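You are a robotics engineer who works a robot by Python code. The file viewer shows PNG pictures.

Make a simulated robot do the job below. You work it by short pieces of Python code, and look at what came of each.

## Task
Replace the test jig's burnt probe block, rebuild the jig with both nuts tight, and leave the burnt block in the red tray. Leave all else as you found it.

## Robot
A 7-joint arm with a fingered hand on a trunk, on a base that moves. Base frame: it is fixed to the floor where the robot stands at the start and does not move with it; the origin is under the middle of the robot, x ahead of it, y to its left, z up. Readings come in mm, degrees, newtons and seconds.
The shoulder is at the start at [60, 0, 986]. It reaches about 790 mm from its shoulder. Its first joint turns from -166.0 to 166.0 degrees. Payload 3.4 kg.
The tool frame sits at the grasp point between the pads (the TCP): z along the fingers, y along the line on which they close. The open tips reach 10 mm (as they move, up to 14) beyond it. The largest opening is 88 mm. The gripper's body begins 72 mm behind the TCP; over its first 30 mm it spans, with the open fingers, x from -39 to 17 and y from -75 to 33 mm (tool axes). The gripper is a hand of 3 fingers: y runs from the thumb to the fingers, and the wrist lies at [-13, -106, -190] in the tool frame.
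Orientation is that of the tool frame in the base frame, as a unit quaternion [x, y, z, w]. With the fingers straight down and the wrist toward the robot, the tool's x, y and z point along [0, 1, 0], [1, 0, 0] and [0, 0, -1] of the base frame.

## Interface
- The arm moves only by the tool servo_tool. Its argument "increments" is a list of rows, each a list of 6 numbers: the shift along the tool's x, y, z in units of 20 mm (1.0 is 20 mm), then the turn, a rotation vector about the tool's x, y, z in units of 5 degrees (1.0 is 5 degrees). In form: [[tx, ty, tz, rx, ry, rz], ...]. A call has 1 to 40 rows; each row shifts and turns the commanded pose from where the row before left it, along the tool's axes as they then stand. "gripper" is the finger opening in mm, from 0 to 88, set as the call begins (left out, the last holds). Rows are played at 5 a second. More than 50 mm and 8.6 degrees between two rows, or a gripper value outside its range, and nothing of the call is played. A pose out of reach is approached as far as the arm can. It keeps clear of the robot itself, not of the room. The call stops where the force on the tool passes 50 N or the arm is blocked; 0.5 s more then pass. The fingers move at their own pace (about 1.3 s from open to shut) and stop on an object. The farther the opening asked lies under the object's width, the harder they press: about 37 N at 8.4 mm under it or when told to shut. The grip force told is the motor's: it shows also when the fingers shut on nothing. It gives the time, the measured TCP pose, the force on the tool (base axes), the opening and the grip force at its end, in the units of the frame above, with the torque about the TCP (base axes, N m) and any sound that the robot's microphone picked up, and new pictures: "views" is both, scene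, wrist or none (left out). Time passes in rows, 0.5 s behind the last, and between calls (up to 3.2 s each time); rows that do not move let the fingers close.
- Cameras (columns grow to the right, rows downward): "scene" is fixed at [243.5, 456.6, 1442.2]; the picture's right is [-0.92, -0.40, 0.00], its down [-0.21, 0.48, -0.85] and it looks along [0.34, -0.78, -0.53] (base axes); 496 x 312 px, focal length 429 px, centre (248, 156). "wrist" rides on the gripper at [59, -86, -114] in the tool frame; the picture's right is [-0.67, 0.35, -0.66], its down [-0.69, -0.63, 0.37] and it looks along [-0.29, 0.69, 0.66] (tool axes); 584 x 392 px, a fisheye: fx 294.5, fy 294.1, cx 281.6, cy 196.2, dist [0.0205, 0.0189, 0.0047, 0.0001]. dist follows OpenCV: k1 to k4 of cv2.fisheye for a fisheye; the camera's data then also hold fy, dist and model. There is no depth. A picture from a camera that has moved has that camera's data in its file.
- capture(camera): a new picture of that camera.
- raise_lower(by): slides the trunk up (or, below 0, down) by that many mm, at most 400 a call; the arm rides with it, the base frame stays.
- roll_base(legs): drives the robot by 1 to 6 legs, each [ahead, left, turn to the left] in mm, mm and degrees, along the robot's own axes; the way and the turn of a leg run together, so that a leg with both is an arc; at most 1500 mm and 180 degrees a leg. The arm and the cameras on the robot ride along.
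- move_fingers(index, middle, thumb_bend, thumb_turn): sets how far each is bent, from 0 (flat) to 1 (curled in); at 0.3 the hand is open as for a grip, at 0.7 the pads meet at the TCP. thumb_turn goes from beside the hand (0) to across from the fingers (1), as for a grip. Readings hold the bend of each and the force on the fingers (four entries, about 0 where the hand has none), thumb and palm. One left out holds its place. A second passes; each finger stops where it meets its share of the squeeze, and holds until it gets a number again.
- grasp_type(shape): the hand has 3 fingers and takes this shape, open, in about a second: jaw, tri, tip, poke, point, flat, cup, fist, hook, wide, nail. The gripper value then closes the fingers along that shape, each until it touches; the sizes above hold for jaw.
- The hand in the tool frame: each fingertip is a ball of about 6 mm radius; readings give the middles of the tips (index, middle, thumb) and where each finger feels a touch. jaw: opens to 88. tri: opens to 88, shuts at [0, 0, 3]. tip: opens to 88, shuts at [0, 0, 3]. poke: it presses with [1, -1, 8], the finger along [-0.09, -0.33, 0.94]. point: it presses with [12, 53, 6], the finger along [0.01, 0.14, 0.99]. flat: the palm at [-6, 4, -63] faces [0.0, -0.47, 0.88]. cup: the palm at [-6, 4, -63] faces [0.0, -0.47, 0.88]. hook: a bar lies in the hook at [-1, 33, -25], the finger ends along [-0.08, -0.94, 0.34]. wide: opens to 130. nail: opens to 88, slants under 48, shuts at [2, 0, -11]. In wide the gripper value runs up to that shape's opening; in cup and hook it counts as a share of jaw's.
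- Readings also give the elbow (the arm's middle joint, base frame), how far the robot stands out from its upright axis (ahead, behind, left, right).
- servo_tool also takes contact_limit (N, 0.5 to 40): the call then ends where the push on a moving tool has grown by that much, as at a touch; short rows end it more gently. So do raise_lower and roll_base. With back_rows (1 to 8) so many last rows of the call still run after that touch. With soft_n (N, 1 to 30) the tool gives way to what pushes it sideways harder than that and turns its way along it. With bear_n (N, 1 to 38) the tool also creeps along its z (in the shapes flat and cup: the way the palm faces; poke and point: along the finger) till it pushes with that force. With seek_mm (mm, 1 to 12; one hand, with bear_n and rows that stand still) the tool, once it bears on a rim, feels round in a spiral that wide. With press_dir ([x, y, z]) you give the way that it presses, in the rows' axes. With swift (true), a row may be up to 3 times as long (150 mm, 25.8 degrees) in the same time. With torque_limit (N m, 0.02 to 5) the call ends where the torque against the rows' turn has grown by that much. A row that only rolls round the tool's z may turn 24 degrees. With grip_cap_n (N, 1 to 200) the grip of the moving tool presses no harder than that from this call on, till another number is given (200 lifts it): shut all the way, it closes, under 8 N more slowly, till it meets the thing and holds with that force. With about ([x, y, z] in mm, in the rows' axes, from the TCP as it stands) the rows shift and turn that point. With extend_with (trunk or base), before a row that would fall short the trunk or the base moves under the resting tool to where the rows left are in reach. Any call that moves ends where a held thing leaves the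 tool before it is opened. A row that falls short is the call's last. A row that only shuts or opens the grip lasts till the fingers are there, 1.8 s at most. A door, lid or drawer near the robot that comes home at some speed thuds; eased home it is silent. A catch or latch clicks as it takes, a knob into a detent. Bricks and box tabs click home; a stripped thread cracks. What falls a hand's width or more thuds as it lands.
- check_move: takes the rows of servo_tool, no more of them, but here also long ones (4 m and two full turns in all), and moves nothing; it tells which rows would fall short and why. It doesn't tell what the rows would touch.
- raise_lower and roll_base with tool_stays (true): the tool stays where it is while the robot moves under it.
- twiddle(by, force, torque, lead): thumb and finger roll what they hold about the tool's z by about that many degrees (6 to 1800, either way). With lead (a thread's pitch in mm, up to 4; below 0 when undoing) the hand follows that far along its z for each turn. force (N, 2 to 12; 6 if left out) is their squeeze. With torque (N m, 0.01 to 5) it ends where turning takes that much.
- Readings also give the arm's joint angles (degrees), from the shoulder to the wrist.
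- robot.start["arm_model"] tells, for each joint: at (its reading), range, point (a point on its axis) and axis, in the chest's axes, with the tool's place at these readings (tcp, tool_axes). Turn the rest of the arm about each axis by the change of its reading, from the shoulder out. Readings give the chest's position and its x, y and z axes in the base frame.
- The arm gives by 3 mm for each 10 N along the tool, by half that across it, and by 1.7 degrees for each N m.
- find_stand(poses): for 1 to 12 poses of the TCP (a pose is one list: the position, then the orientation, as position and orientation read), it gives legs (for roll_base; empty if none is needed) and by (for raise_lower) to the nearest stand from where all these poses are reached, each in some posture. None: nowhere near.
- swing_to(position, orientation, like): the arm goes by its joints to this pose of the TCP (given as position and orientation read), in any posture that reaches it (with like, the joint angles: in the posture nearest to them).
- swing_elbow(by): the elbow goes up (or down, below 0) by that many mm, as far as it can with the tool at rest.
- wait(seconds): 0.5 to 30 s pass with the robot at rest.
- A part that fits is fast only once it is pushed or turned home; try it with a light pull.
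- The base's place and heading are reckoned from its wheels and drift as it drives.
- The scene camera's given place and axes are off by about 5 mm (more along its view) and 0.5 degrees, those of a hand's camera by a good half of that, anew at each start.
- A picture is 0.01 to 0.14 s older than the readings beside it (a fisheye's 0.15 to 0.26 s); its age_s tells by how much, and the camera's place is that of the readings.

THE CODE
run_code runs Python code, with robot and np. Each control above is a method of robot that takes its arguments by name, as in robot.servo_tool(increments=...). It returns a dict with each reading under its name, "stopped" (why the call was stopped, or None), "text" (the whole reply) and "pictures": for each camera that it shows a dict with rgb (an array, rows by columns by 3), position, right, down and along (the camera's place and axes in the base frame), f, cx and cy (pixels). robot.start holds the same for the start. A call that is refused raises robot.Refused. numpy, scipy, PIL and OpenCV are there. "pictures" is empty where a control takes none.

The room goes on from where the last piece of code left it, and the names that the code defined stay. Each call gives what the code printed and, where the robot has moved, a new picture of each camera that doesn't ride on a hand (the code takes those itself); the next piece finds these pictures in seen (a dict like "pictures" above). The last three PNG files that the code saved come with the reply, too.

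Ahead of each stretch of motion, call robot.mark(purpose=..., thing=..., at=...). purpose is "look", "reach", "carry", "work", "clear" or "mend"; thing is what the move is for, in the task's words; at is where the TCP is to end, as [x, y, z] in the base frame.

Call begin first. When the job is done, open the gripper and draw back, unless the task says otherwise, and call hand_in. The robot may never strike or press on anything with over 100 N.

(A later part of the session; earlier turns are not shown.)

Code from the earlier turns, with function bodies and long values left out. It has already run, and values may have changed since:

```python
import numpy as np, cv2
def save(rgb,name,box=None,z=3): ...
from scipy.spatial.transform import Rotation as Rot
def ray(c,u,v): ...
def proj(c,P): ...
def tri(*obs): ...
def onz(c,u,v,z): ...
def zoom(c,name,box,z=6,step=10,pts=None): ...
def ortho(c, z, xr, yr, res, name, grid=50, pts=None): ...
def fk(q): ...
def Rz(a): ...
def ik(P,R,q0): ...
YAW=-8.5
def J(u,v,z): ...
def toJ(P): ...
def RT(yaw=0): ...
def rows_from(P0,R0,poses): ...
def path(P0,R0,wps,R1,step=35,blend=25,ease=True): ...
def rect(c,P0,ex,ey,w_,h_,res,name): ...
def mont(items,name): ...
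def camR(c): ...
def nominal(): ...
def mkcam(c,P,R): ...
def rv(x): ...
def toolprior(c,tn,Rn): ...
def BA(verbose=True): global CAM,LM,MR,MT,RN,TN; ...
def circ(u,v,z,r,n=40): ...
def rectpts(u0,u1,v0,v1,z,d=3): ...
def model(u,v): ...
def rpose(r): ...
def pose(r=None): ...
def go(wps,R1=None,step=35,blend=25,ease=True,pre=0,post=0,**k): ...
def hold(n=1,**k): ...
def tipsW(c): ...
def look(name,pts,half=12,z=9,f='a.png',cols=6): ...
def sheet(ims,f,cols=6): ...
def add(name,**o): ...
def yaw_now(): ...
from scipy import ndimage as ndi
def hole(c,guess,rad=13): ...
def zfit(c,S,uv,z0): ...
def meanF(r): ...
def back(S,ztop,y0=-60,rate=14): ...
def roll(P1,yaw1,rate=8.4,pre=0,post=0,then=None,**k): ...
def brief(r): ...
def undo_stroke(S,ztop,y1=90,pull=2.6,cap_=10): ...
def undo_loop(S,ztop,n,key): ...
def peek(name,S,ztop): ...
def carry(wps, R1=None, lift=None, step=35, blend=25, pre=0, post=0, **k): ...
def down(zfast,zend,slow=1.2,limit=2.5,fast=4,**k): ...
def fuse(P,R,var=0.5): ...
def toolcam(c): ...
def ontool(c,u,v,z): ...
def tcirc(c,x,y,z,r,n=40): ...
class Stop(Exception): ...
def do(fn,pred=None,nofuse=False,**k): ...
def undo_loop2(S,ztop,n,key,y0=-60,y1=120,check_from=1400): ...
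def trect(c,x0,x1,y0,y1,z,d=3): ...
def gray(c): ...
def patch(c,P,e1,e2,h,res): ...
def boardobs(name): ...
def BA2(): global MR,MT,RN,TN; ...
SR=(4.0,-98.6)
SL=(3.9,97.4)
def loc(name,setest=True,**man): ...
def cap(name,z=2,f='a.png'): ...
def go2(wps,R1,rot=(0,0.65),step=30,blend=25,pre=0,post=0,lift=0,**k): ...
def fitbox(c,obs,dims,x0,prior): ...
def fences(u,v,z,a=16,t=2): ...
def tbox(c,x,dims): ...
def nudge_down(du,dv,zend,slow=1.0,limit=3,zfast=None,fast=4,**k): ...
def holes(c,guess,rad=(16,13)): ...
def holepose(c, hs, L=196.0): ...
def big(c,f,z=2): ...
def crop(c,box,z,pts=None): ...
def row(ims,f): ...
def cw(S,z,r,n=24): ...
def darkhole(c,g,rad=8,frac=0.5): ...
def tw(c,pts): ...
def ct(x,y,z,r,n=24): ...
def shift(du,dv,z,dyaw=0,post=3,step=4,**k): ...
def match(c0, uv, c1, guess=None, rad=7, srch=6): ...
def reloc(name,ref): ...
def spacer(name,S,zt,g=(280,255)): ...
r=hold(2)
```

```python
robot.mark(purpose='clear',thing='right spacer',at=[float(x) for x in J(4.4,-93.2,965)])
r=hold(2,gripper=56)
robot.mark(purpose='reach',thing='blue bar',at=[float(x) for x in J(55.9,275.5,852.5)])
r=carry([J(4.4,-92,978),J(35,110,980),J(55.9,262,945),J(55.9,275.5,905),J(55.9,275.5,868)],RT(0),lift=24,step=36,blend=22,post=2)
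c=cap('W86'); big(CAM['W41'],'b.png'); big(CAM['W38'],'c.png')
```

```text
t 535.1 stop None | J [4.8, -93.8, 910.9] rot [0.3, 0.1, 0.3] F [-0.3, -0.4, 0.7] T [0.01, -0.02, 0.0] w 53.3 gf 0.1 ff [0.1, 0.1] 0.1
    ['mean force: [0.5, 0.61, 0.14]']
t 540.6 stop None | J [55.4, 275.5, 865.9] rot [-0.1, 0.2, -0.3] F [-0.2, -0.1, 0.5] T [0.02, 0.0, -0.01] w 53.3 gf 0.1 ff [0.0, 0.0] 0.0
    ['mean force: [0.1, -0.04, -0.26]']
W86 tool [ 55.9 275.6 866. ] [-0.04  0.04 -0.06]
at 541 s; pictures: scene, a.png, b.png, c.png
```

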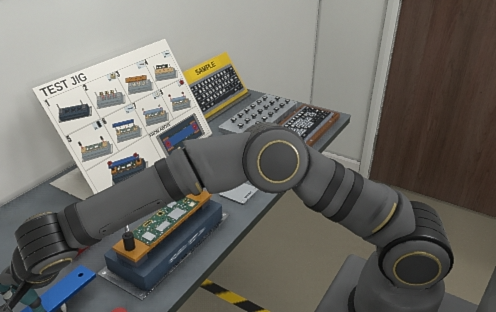

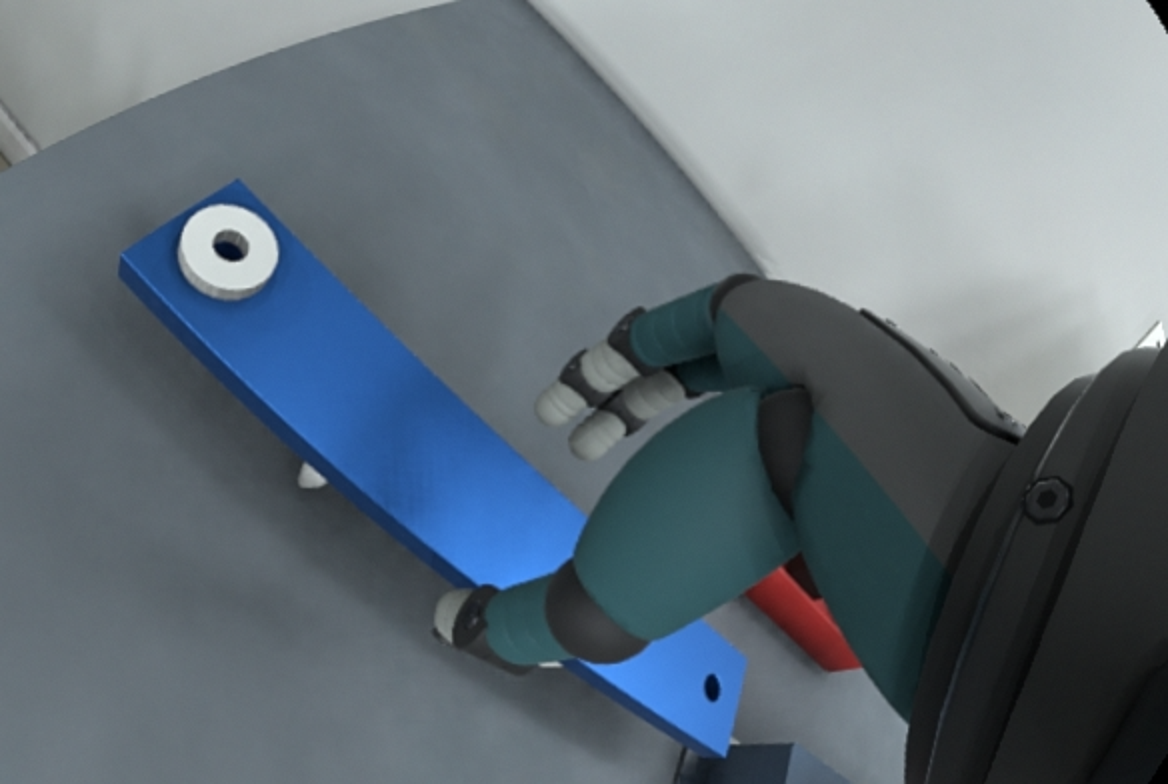

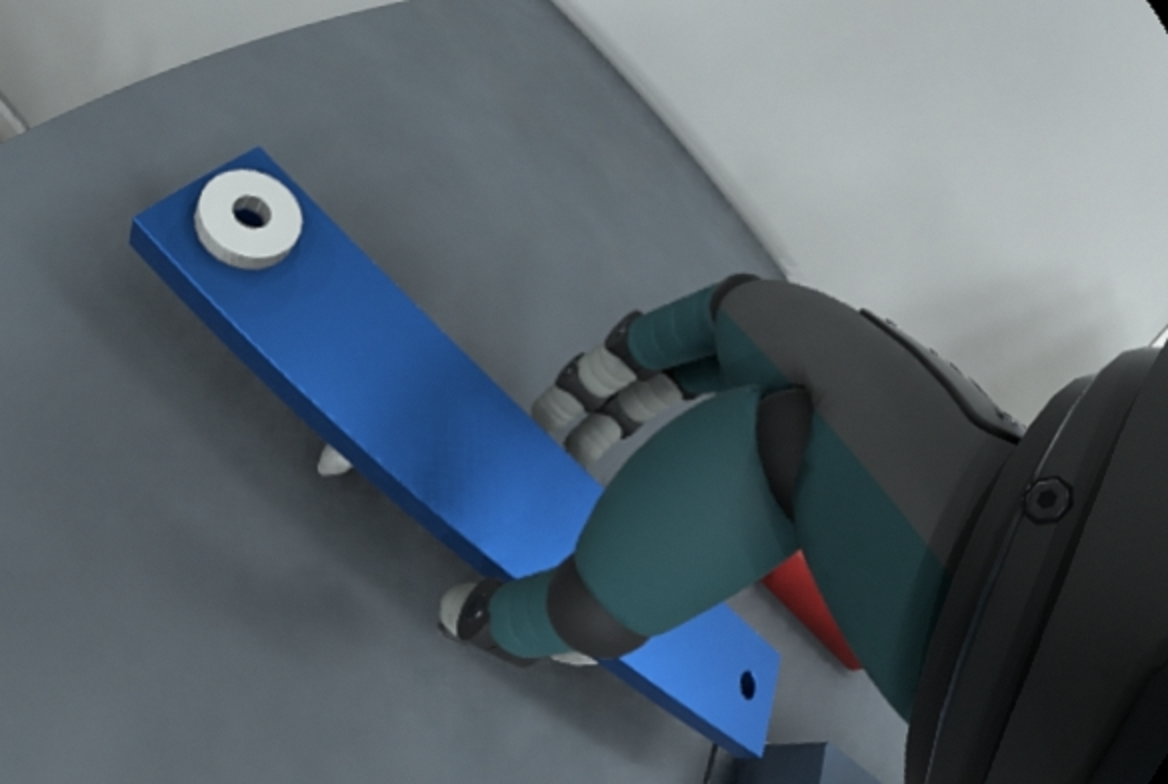

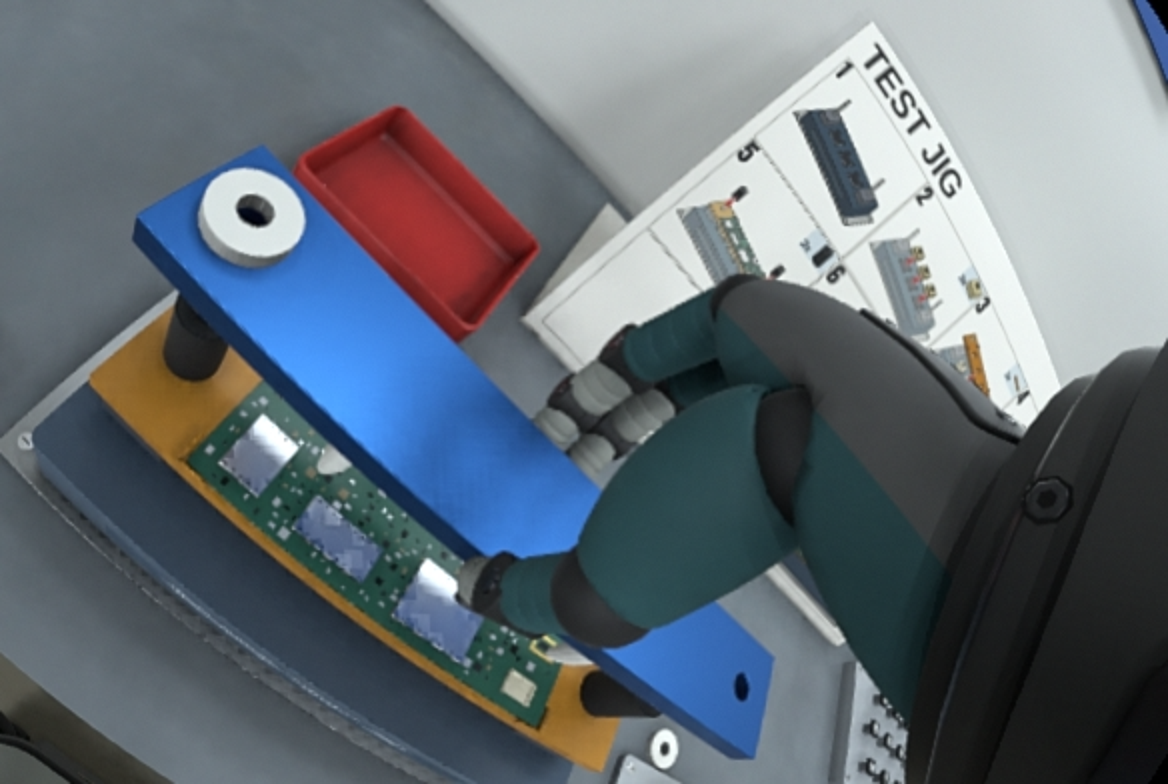

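```python
def barpose(name,gL,gR,show=True,zg=None):
    c=CAM[name]; hs=holes(c,[gL,gR],rad=(15,11)); tc=toolcam(c); zs=np.arange(-12,40,0.05)
    (o1,d1),(o2,d2)=[ray(tc,*h) for h in hs]
    A=np.array([o1+d1*(z-5.3-o1[2])/d1[2] for z in zs]); B=np.array([o2+d2*(z-o2[2])/d2[2] for z in zs])
    i=np.abs(np.linalg.norm((A-B)[:,:2],axis=1)-196).argmin() if zg is None else np.abs(zs-zg).argmin(); A,B=A[i],B[i]
    P,R=c['tool']; print(name,'tool L',A.round(2),'R',B.round(2),'mid',((A+B)/2)[:2].round(2),'yaw',round(np.degrees(np.arctan2(A[1]-B[1],A[0]-B[0])),2),'J',toJ(P+R@A),toJ(P+R@B)); return A,B,hs
barpose('W86',(115.4,122.5),(356.2,344)); barpose('W41',(125.6,105.2),(373.5,342)); barpose('W38',(127.5,105),(370.5,343))
big(CAM['W37'],'a.png')
```

```text
hole [114.83 122.6 ] area 219.375
  hole [355.58 343.57] area 83.4375
W86 tool L [96.07 -2.51  4.9 ] R [-99.96  -1.71  10.2 ] mid [-1.94 -2.11] yaw -0.24 J [ 53.5 371.6 861. ] [ 54.1 175.6 855.9]
  hole [125.28 105.62] area 248.4375
  hole [373.35 342.27] area 82.5625
W41 tool L [95.12 -1.65 -8.9 ] R [-100.88   -1.39   -3.6 ] mid [-2.88 -1.52] yaw -0.08 J [ 54.2 370.6 861.2] [ 54.5 174.6 856.2]
  hole [127.03 104.99] area 241.1875
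  hole [370.24 343.24] area 79.3125
W38 tool L [95.67  0.8  -6.95] R [-100.34   -2.19   -1.65] mid [-2.34 -0.7 ] yaw 0.87 J [  5.3  96.7 960. ] [  2.6 -99.3 954.7]
at 541 s; pictures: a.png
```

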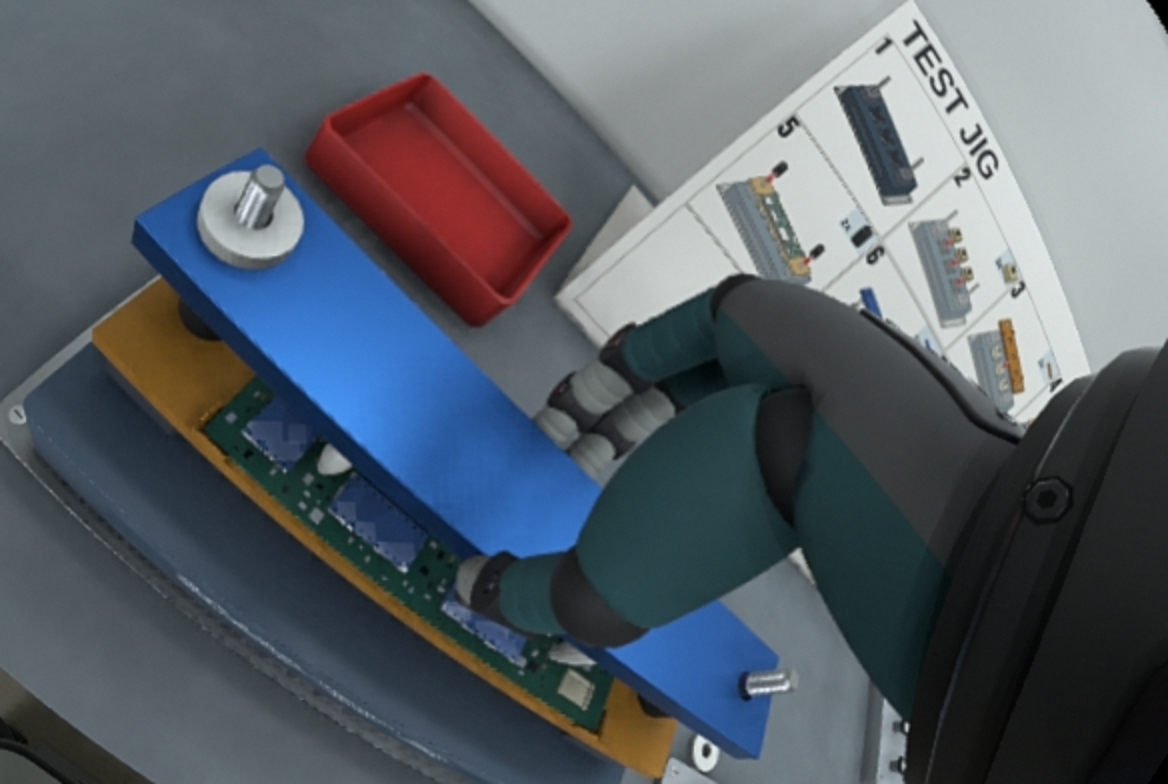

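```python
P0,R0=pose()
r=go([P0+R0@np.array([0,-1.0,12.6])],R1=R0,step=5)
r=hold(6,gripper=25,grip_cap_n=22)
c=cap('W87'); barpose('W87',(126,105),(372,342));
```

```text
t 541.8 stop None | J [55.1, 274.7, 852.8] rot [-0.1, 0.2, -0.3] F [0.0, 0.2, 0.3] T [-0.03, 0.01, 0.02] w 53.3 gf 0.0 ff [0.0, 0.0] 0.0
t 543.8 stop None | J [55.0, 274.6, 852.6] rot [-0.1, 0.2, -0.3] F [-0.6, 0.3, -1.0] T [0.02, 0.01, 0.01] w 32.7 gf 22.0 ff [12.5, 6.6] 19.6
    ['mean force: [-0.48, 0.44, -0.13]', 'touch: [[4.6, 20.5, 3.5], [-8.7, 20.1, 2.4], [-0.2, -20.7, 2.7]]']
W87 tool [ 55.1 274.9 853.2] [-0.09  0.07 -0.13]
  hole [124.55 104.73] area 238.9375
  hole [371.54 340.69] area 81.9375
W87 tool L [96.08 -0.8  -7.85] R [-99.94  -0.55  -2.55] mid [-1.93 -0.67] yaw -0.07 J [ 54.6 371.  860.9] [ 54.4 175.  855.9]
at 544 s; pictures: scene, a.png
```

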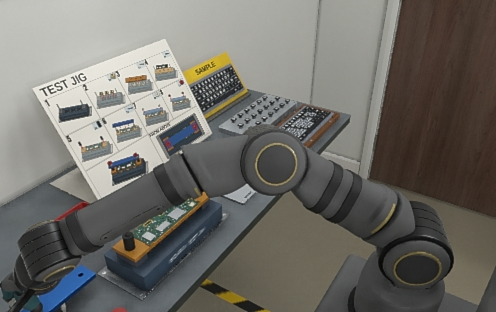

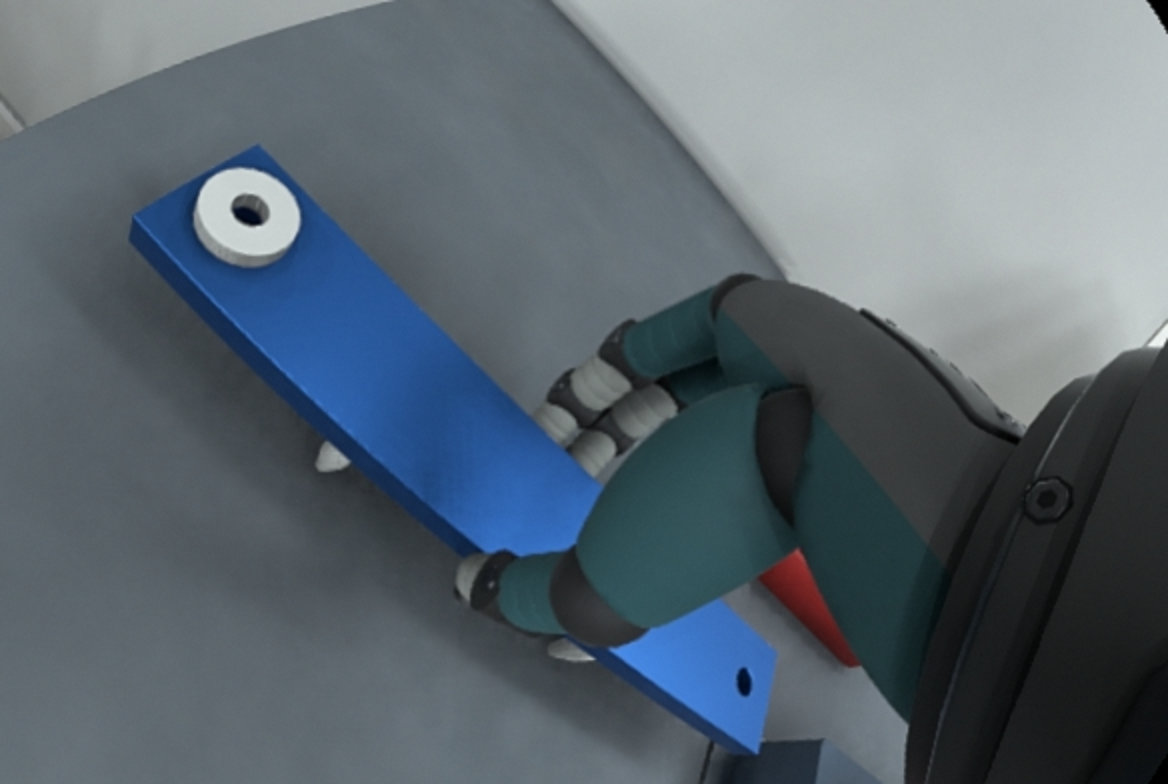

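```python
robot.mark(purpose='carry',thing='blue bar with the left washer, onto the studs',at=[float(x) for x in J(4.6,1.3,923.0)])
r=carry([J(53,262,990),J(4.6,1.3,990),J(4.6,1.3,956)],RT(0.1),lift=24,step=22,blend=18,post=3)
c=cap('W88'); A,B,hs=barpose('W88',(125,105),(371.5,341))
```

```text
t 549.5 stop None | J [4.6, 1.7, 956.9] rot [-0.1, 0.2, -0.3] F [-0.2, -0.5, -2.8] T [-0.01, 0.03, -0.01] w 31.9 gf 21.3 ff [14.4, 6.3] 20.7
    ['mean force: [0.16, 0.01, -3.11]', 'touch: [[4.9, 20.2, 1.4], [-10.5, 21.2, 3.3], [-0.5, -19.2, 1.4]]']
W88 tool [  4.7   1.9 957.5] [-0.04  0.02  0.01]
W88 loc n 9 d [-0.96 -1.26  0.18 -0.03 -0.02 -0.1 ] sd [0.59 0.47 0.43] rms 0.06 -> [  4.    0.5 957.7] [-0.07  0.   -0.08]
  hole [126.27 103.16] area 230.5
  hole [369.61 340.69] area 88.0
W88 tool L [96.7   1.36 -6.75] R [-99.3   -0.74  -1.45] mid [-1.3   0.31] yaw 0.61 J [  5.5  97.2 964.3] [  3.1 -98.8 959.3]
at 550 s; pictures: scene, a.png
```

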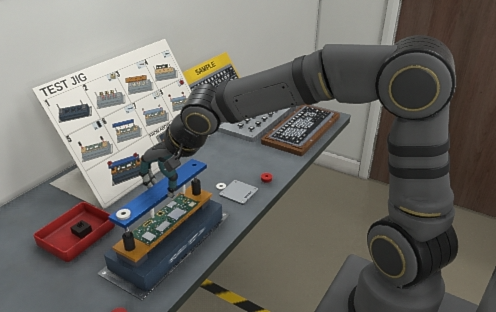

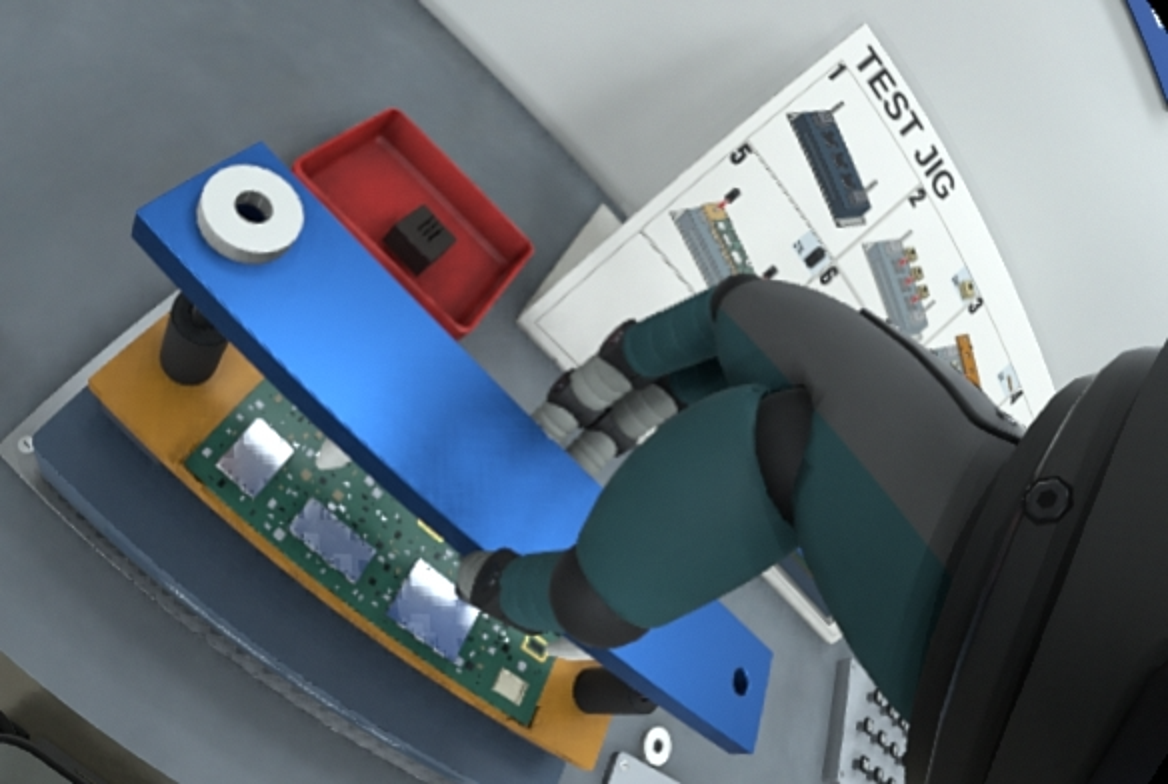

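```python
from scipy.optimize import least_squares
def edgefit(c,model,x0,prior,sr=3.0,iters=3,minq=12):
    # model(x)-> (pts Nx3, tangent-neighbour pts Nx3); finds strongest colour edge along the normal
    im=cv2.GaussianBlur(c['rgb'].astype(np.float32),(0,0),0.5); x=np.array(x0,float)
    for it in range(iters):
        p,q=model(x); U=proj(c,p); T=proj(c,q)-U; T/=np.linalg.norm(T,axis=1)[:,None]; N=np.c_[-T[:,1],T[:,0]]
        s=np.arange(-sr,sr+.01,0.1); obs=np.full(len(U),np.nan)
        for i in range(len(U)):
            xy=U[i]+s[:,None]*N[i]
            if xy.min()<1 or xy[:,0].max()>582 or xy[:,1].max()>390: continue
            v=np.stack([ndi.map_coordinates(im[:,:,k],[xy[:,1],xy[:,0]],order=3,prefilter=False) for k in range(3)],1)
            g=np.linalg.norm(np.gradient(v,0.1,axis=0),axis=1); j=g.argmax()
            if g[j]>minq and 1<j<len(s)-2: obs[i]=s[j]
        ok=~np.isnan(obs); E=U+np.nan_to_num(obs)[:,None]*N
        f=lambda y:np.r_[(((proj(c,model(y)[0])-E)*N).sum(1))[ok]/0.25,(y-np.array(x0))/np.array(prior)]
        so=least_squares(f,x,loss='cauchy',f_scale=1.5); x=so.x; sr=max(1.5,sr*0.7)
    res=f(x)[:ok.sum()]*0.25; sd=np.sqrt(np.diag(np.linalg.inv(so.jac.T@so.jac)))
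    print('  n',ok.sum(),'/',len(ok),'med',np.median(np.abs(res)).round(2),'x',x.round(2),'sd',sd.round(2)); return x
def barmodel(x,Lh=None):
    # x: u,v,ztop, rx,ry,rz (deg, jig axes), half length, half width, thickness
    Rm=Rot.from_rotvec(np.radians(x[3:6])).as_matrix(); L,W,Tk=x[6:9]; p=[];q=[]
    def seg(a,b,n):
        a=np.array(a,float);b=np.array(b,float)
        for t in np.linspace(0,1,n): p.append(a+(b-a)*t); q.append(a+(b-a)*(t+.01))
    seg((W,15,0),(W,L-3,0),24); seg((W,-80,0),(W,-L+3,0),8)
    seg((-W,12,-Tk),(-W,L-3,-Tk),24); seg((-W,-50,-Tk),(-W,-L+3,-Tk),16)
    seg((-W,12,0),(-W,L-3,0),16); seg((-W,-55,0),(-W,-L+3,0),10)
    seg((-W+3,L,0),(-3,L,0),8); seg((W-2,L,0),(W-7,L,0),3); seg((-W+3,-L,0),(-6,-L,0),8); seg((W-3,-L,0),(8,-L,0),6)
    f=lambda a:np.array([J(*(Rm@v+x[:3])) for v in a]); return f(p),f(q)
x37=edgefit(CAM['W37'],barmodel,[4,-0.6,925,0,0,0,114.5,20,8],[2,2,0.01,0.1,0.1,1,2,1,1])
x88=edgefit(CAM['W88'],barmodel,[4.3,-0.8,959.3,0,0,-0.6,*x37[6:]],[3,3,3,2,2,2,.001,.001,.001])
x38=edgefit(CAM['W38'],barmodel,[4,-1.3,954.7,0,0,-0.8,*x37[6:]],[3,3,3,2,2,2,.001,.001,.001])
crop(CAM['W88'],(50,60,400,390),3,barmodel(x88)[0]).save('a.png')
```

```text
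  n 104 / 123 med 0.1 x [  4.16  -1.38 925.    -0.     0.01  -0.23 115.38  20.04   9.11] sd [0.03 0.15 0.01 0.07 0.1  0.05 0.1  0.04 0.1 ]
  n 121 / 123 med 0.1 x [  4.33  -2.22 959.43   0.81   0.14  -0.11 115.38  20.04   9.11] sd [0.06 0.12 0.08 0.07 0.12 0.05 0.   0.   0.  ]
  n 122 / 123 med 0.1 x [  3.94  -2.81 954.96   0.88   0.17  -0.21 115.38  20.04   9.11] sd [0.06 0.12 0.08 0.08 0.13 0.05 0.   0.   0.  ]
at 550 s; pictures: t.png, a.png
```

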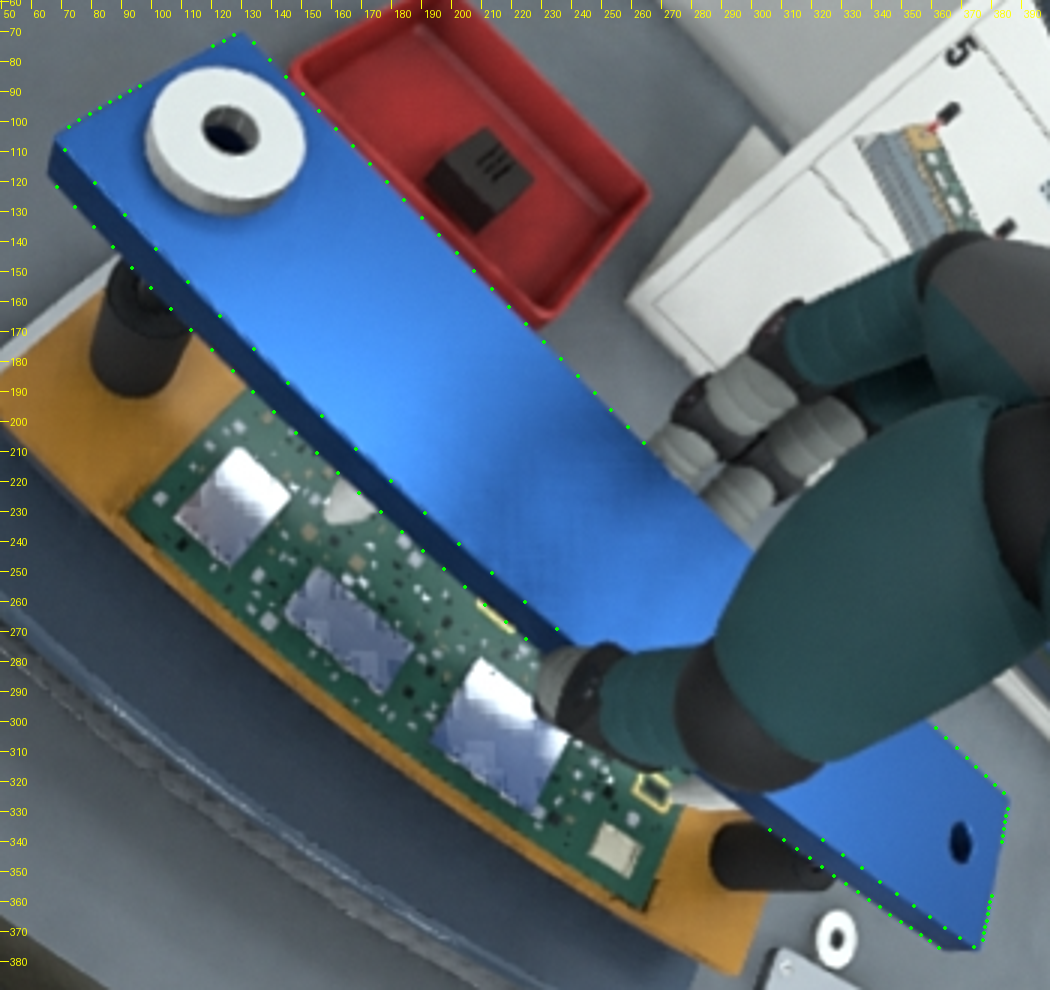

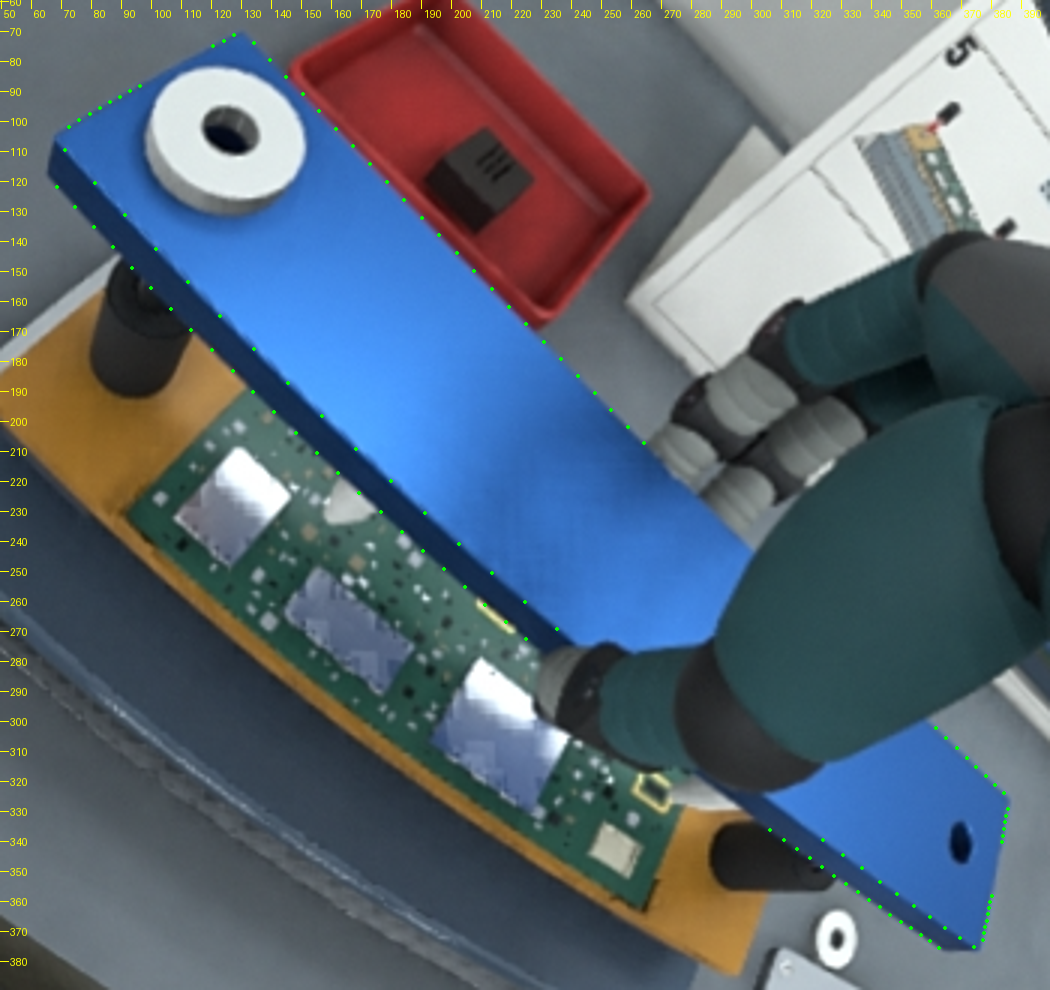

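```python
def washmodel_f(zt,tilt=(0,0,0),inner=True,arc=(-100,130)):
    Rm=Rot.from_rotvec(np.radians(tilt)).as_matrix()
    def m(x):
        p=[];q=[]
        def cir(r,dz,a0,a1,n):
            for t in np.radians(np.linspace(a0,a1,n)):
                p.append((r*np.cos(t),r*np.sin(t),dz)); q.append((r*np.cos(t+.01),r*np.sin(t+.01),dz))
        cir(x[2],0,-60,100,18); cir(x[2],-x[3],150,260,12)
        if inner: cir(x[4],0,0,345,24)
        f=lambda a:np.array([J(*(Rm@np.array(v)+[x[0],x[1],zt+x[3]])) for v in a]); return f(p),f(q)
    return m
def barz(x,v): return x[2]+np.radians(x[3])*(v-x[1])
res={}
for n,x,inner in [('W37',x37,False),('W38',x38,True),('W88',x88,True)]:
    m=washmodel_f(barz(x,97),x[3:6],inner); y=edgefit(CAM[n],m,[4,96.8,12,5.3,4.5],[3,3,0.5,1,0.5],sr=3.5); res[n]=(m,y)
row([crop(CAM[n],(90,75,160,140),6,res[n][0](res[n][1])[0]) for n in res],'a.png')
for n,x in [('W38',x38),('W88',x88)]:
    h=holes(CAM[n],[(370,342)],rad=(11,))[0]; print(n,toJ(onz(CAM[n],*h,barz(x,-99))))
row([crop(CAM[n],(350,322,405,362),7,cw(SR,barz(x,-99),4)) for n,x in [('W37',x37),('W38',x38),('W88',x88)]],'b.png')
```

```text
n 26 / 30 med 0.1 x [ 4.84 97.48 12.09  4.79  4.5 ] sd [0.13 0.08 0.11 0.31 0.5 ]
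  n 54 / 54 med 0.1 x [ 4.49 96.19 12.03  4.87  4.46] sd [0.08 0.05 0.06 0.14 0.03]
  n 54 / 54 med 0.09 x [ 4.62 96.71 12.06  4.86  4.48] sd [0.08 0.05 0.05 0.13 0.03]
  hole [370.24 343.25] area 79.8125
W38 [   3.5 -101.   953.5]
  hole [369.62 340.73] area 78.125
W88 [   3.9 -100.5  958.1]
at 550 s; pictures: a.png, t.png, b.png
```

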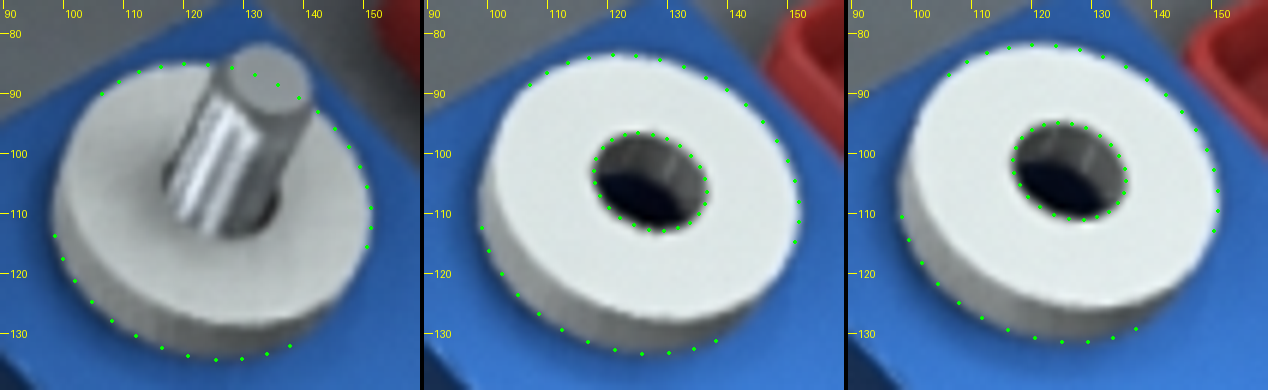

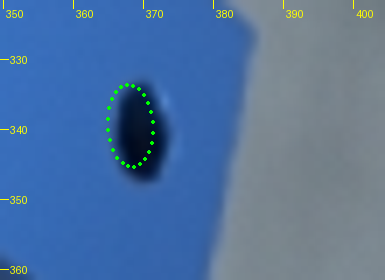

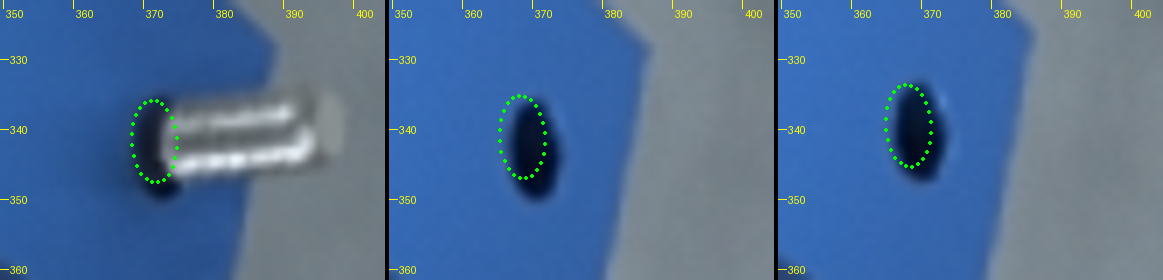

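```python
c=CAM['W37']
print(toJ(onz(c,133.4,87.4,943.6)),toJ(onz(c,396.5,338.8,943.6)), c.get('man'))
def studtop(S,z=943.6,r=3.0):
    def m(x):
        ts=np.linspace(0,2*np.pi,20,endpoint=False)
        return np.array([J(x[0]+x[2]*np.cos(t),x[1]+x[2]*np.sin(t),z) for t in ts]),np.array([J(x[0]+x[2]*np.cos(t+.01),x[1]+x[2]*np.sin(t+.01),z) for t in ts])
    return m
row([crop(CAM['W37'],(110,70,160,120),8,cw(SL,943.6,3)+cw(SL,930,4)),crop(CAM['W37'],(0,190,40,230),8,[LM['jNL']]),crop(CAM['W88'],(0,200,40,240),8,[LM['jNL']])],'a.png')
row([crop(CAM['W88'],(65,135,125,200),8,cw(SL,886.5,10)+cw(SL,916.3,10)+cw(SL,916.3,4)),crop(CAM['W88'],(280,325,345,390),8,cw(SR,886.5,10)+cw(SR,916.3,10)+[LM['sA']]+cw((23.3,-216.5),825,12))],'b.png')
```

```text
[  3.3  97.7 943.6] [  4.3 -98.9 943.6] None
at 550 s; pictures: a.png, t.png, b.png
```

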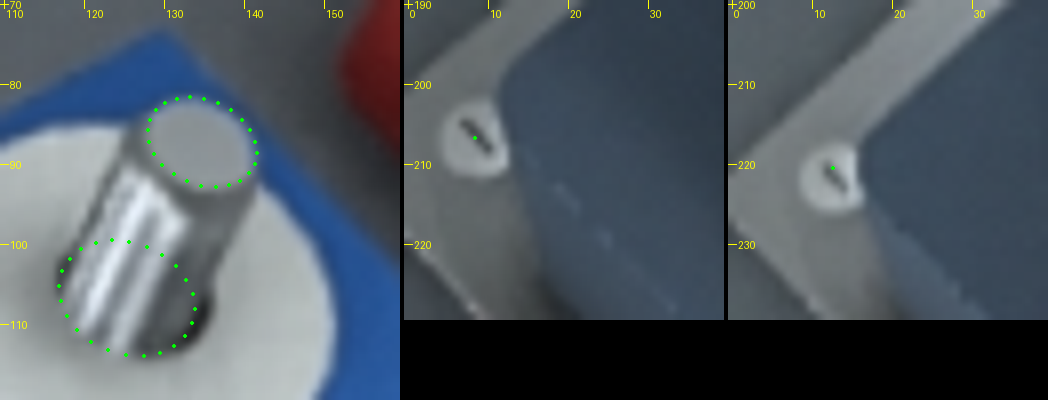

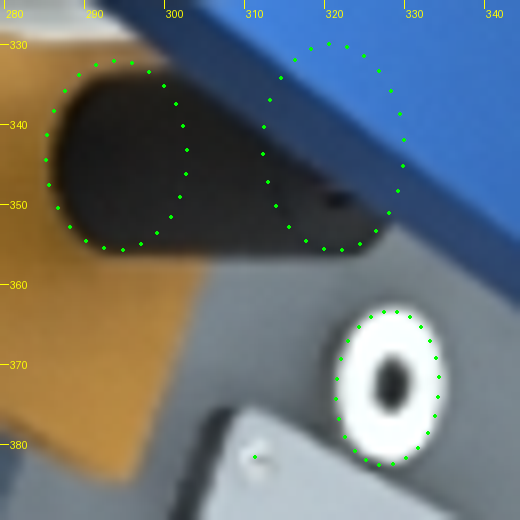

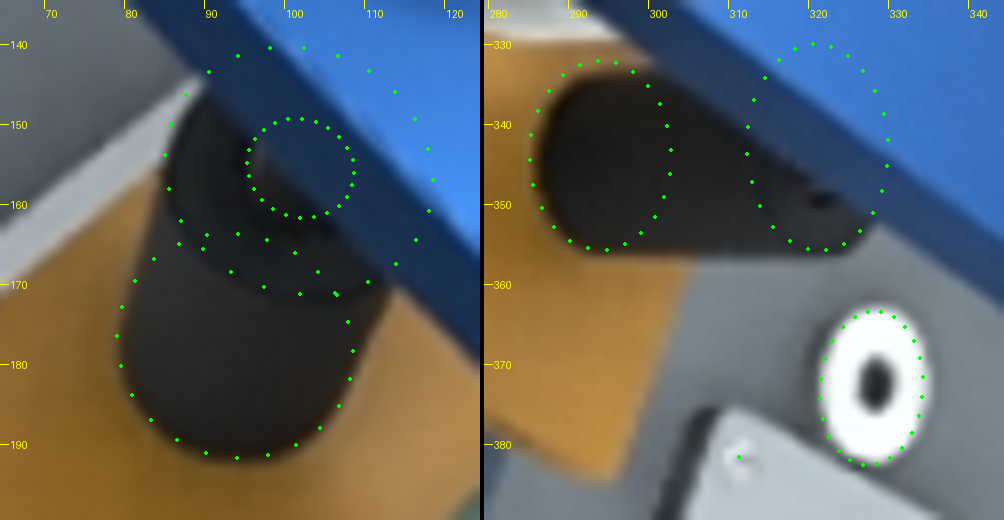

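```python
P0,R0=pose(); P1=P0+Rz(YAW)@np.array([-0.9,0.9,0]); P1[2]=953.2
Ru=Rot.from_rotvec(np.radians(-0.7)*(Rz(YAW)@np.array([1.,0,0]))).as_matrix()
r=go([P1],R1=Rz(0.2)@Ru@R0,step=3,post=3)
c=cap('W89')
CAM['W88']['man']={'jNL':(12.7,221.4),'sA':(311.5,381.7)}
c=reloc('W89','W88')
x=edgefit(c,barmodel,[3.8,-1.3,955,0,0,0,*x37[6:]],[3,3,3,2,2,2,.001,.001,.001])
m=washmodel_f(barz(x,97),x[3:6]); y=edgefit(c,m,[4,97.4,12.06,4.86,4.48],[3,3,0.05,.05,0.05],sr=3.5)
h=holes(c,[(370,342)],rad=(11,))[0]; print('R hole',toJ(onz(c,*h,barz(x,-99))))
row([crop(c,(65,70,160,200),6,cw(SL,886.5,10)+cw(SL,916.3,10)+cw(SL,barz(x,97)+4.86,4)),crop(c,(280,320,390,390),6,cw(SR,886.5,10)+cw(SR,916.3,10)+cw(SR,barz(x,-99),4))],'b.png')
```

```text
t 550.8 stop None | J [4.7, 0.7, 953.1] rot [-0.9, -0.0, 0.3] F [-0.4, 0.0, -2.4] T [-0.01, 0.0, -0.01] w 31.9 gf 22.0 ff [14.4, 6.3] 20.7
    ['mean force: [0.04, 0.1, -2.74]', 'touch: [[5.1, 21.1, 3.6], [-10.2, 21.4, 2.8], [-0.4, -19.2, 2.4]]']
W89 tool [  3.5   1.2 953. ] [-0.77  0.07  0.18]
W89 loc n 10 d [ 0.5   1.01  0.03  0.03 -0.01  0.09] sd [0.54 0.45 0.43] rms 0.06 -> [  3.9   2.3 953. ] [-0.74  0.05  0.27]
{'jNL': (np.float64(12.45), np.float64(216.9)), 'sA': (np.float64(313.25), np.float64(383.45))}
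W89 loc n 11 d [ 0.48  0.91 -0.31  0.04 -0.09  0.12] sd [0.22 0.25 0.32] rms 0.13 -> [  3.9   2.2 952.7] [-0.73 -0.02  0.29]
  n 121 / 123 med 0.1 x [  4.2   -0.58 954.5    0.23   0.09   0.29 115.38  20.04   9.11] sd [0.06 0.12 0.08 0.07 0.12 0.05 0.   0.   0.  ]
  n 54 / 54 med 0.1 x [ 3.79 98.42 12.06  4.86  4.48] sd [0.04 0.03 0.03 0.05 0.03]
  hole [369.56 340.74] area 77.4375
R hole [  4.6 -98.9 954.1]
at 551 s; pictures: scene, a.png, t.png, b.png
```

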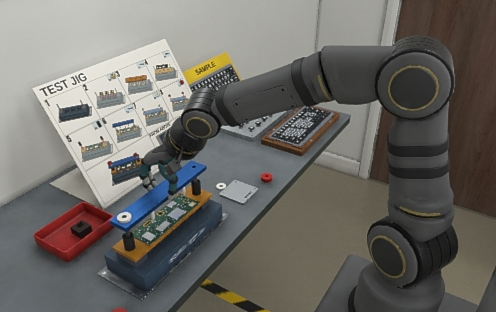

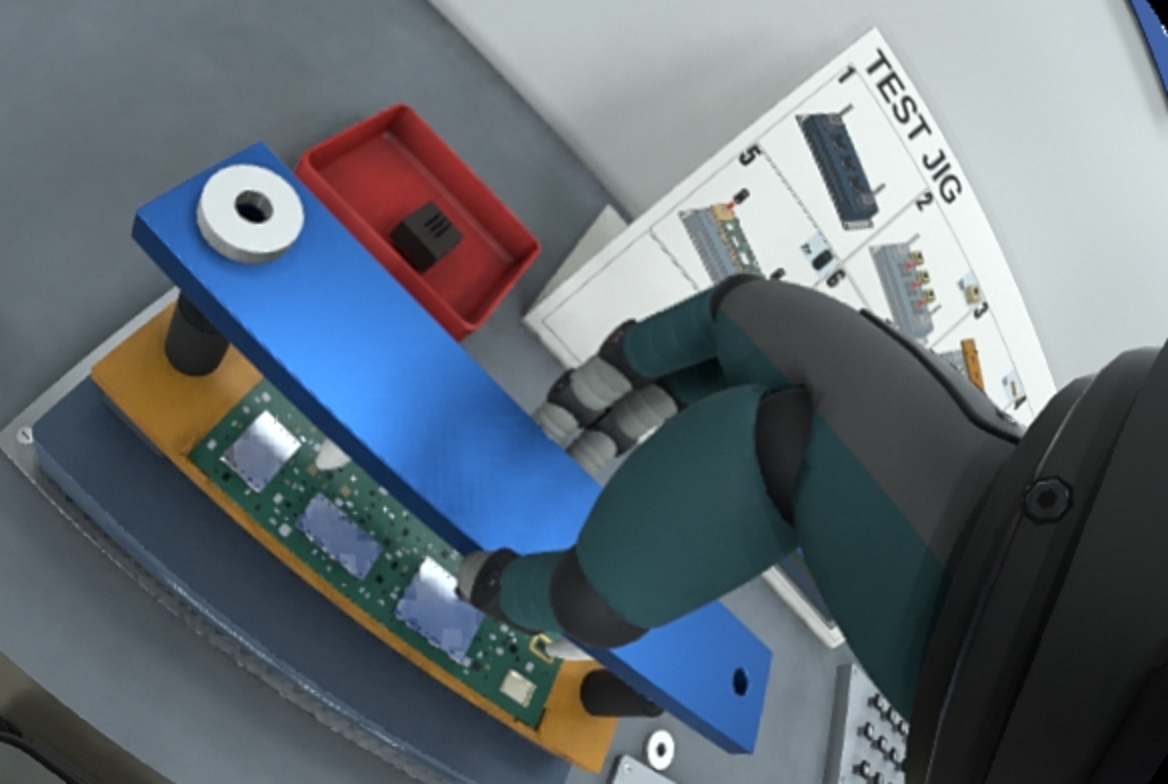

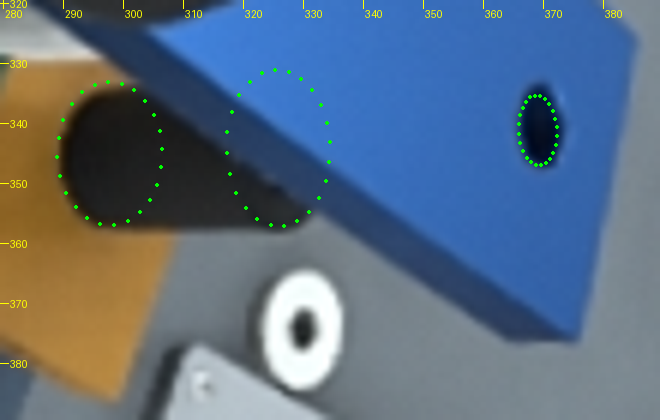

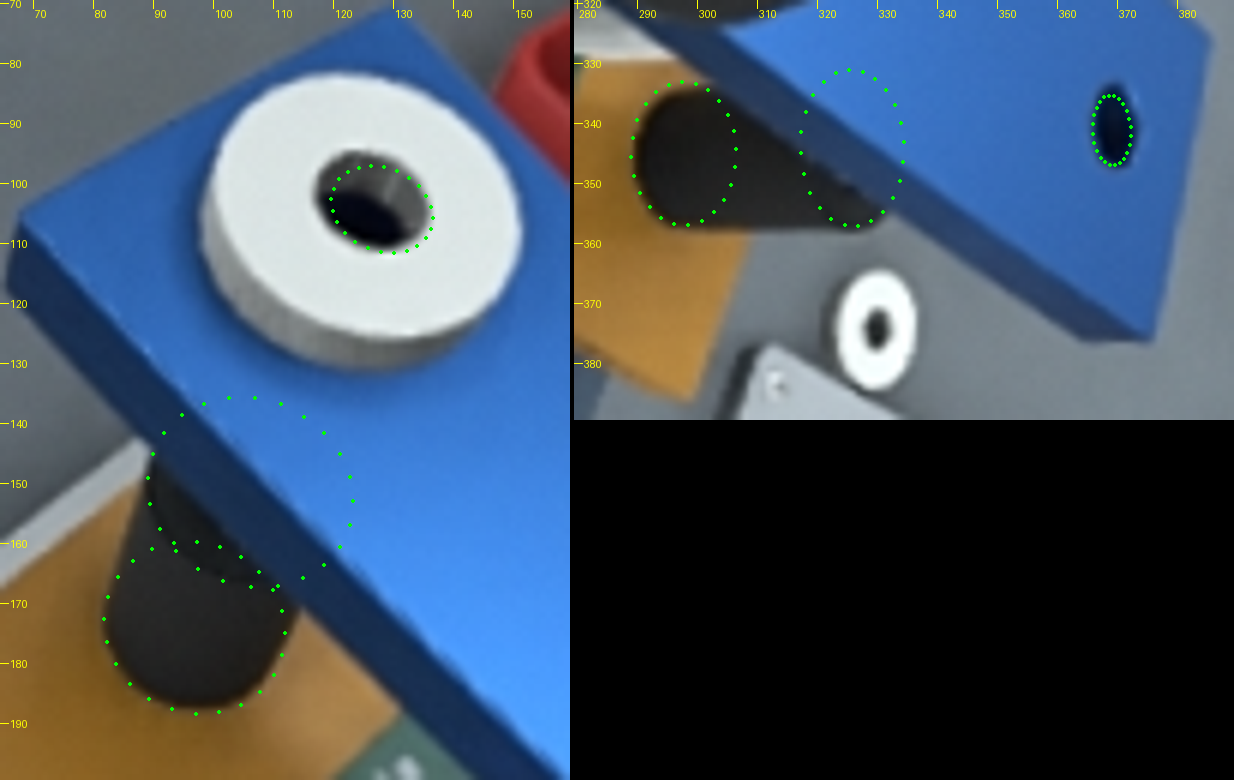

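```python
r=nudge_down(-0.15,-0.6,939.0,slow=1.0,limit=4,post=0) if False else nudge_down(-0.15,-0.6,939.0,slow=1.0,limit=4)
r=hold(1)
c=cap('W90')
row([crop(c,(85,65,165,145),7),crop(c,(340,310,400,380),7)],'b.png')
```

```text
t 554.4 stop None | J [3.2, 2.0, 938.4] rot [-0.8, -0.1, 0.3] F [0.0, 0.8, -3.2] T [-0.01, -0.01, 0.01] w 31.9 gf 22.0 ff [14.3, 6.4] 20.7
    ['touch: [[4.4, 21.3, 3.7], [-9.7, 21.3, 2.8], [0.0, -19.4, 1.6]]']
t 554.6 stop None | J [3.2, 1.8, 938.4] rot [-0.8, -0.1, 0.3] F [-0.1, 0.8, -2.7] T [0.02, 0.01, 0.01] w 31.9 gf 22.3 ff [14.4, 6.2] 20.7
    ['mean force: [0.37, -0.21, -2.99]', 'touch: [[5.2, 21.5, 2.7], [-10.0, 20.6, 3.2], [0.1, -17.8, 1.8]]']
W90 tool [  3.8   1.4 938.8] [-0.73 -0.04  0.3 ]
W90 loc n 10 d [-0.25  0.22 -0.25  0.03 -0.   -0.  ] sd [0.53 0.4  0.42] rms 0.05 -> [  3.5   1.6 938.5] [-0.7  -0.05  0.3 ]
at 555 s; pictures: scene, a.png, t.png, b.png
```

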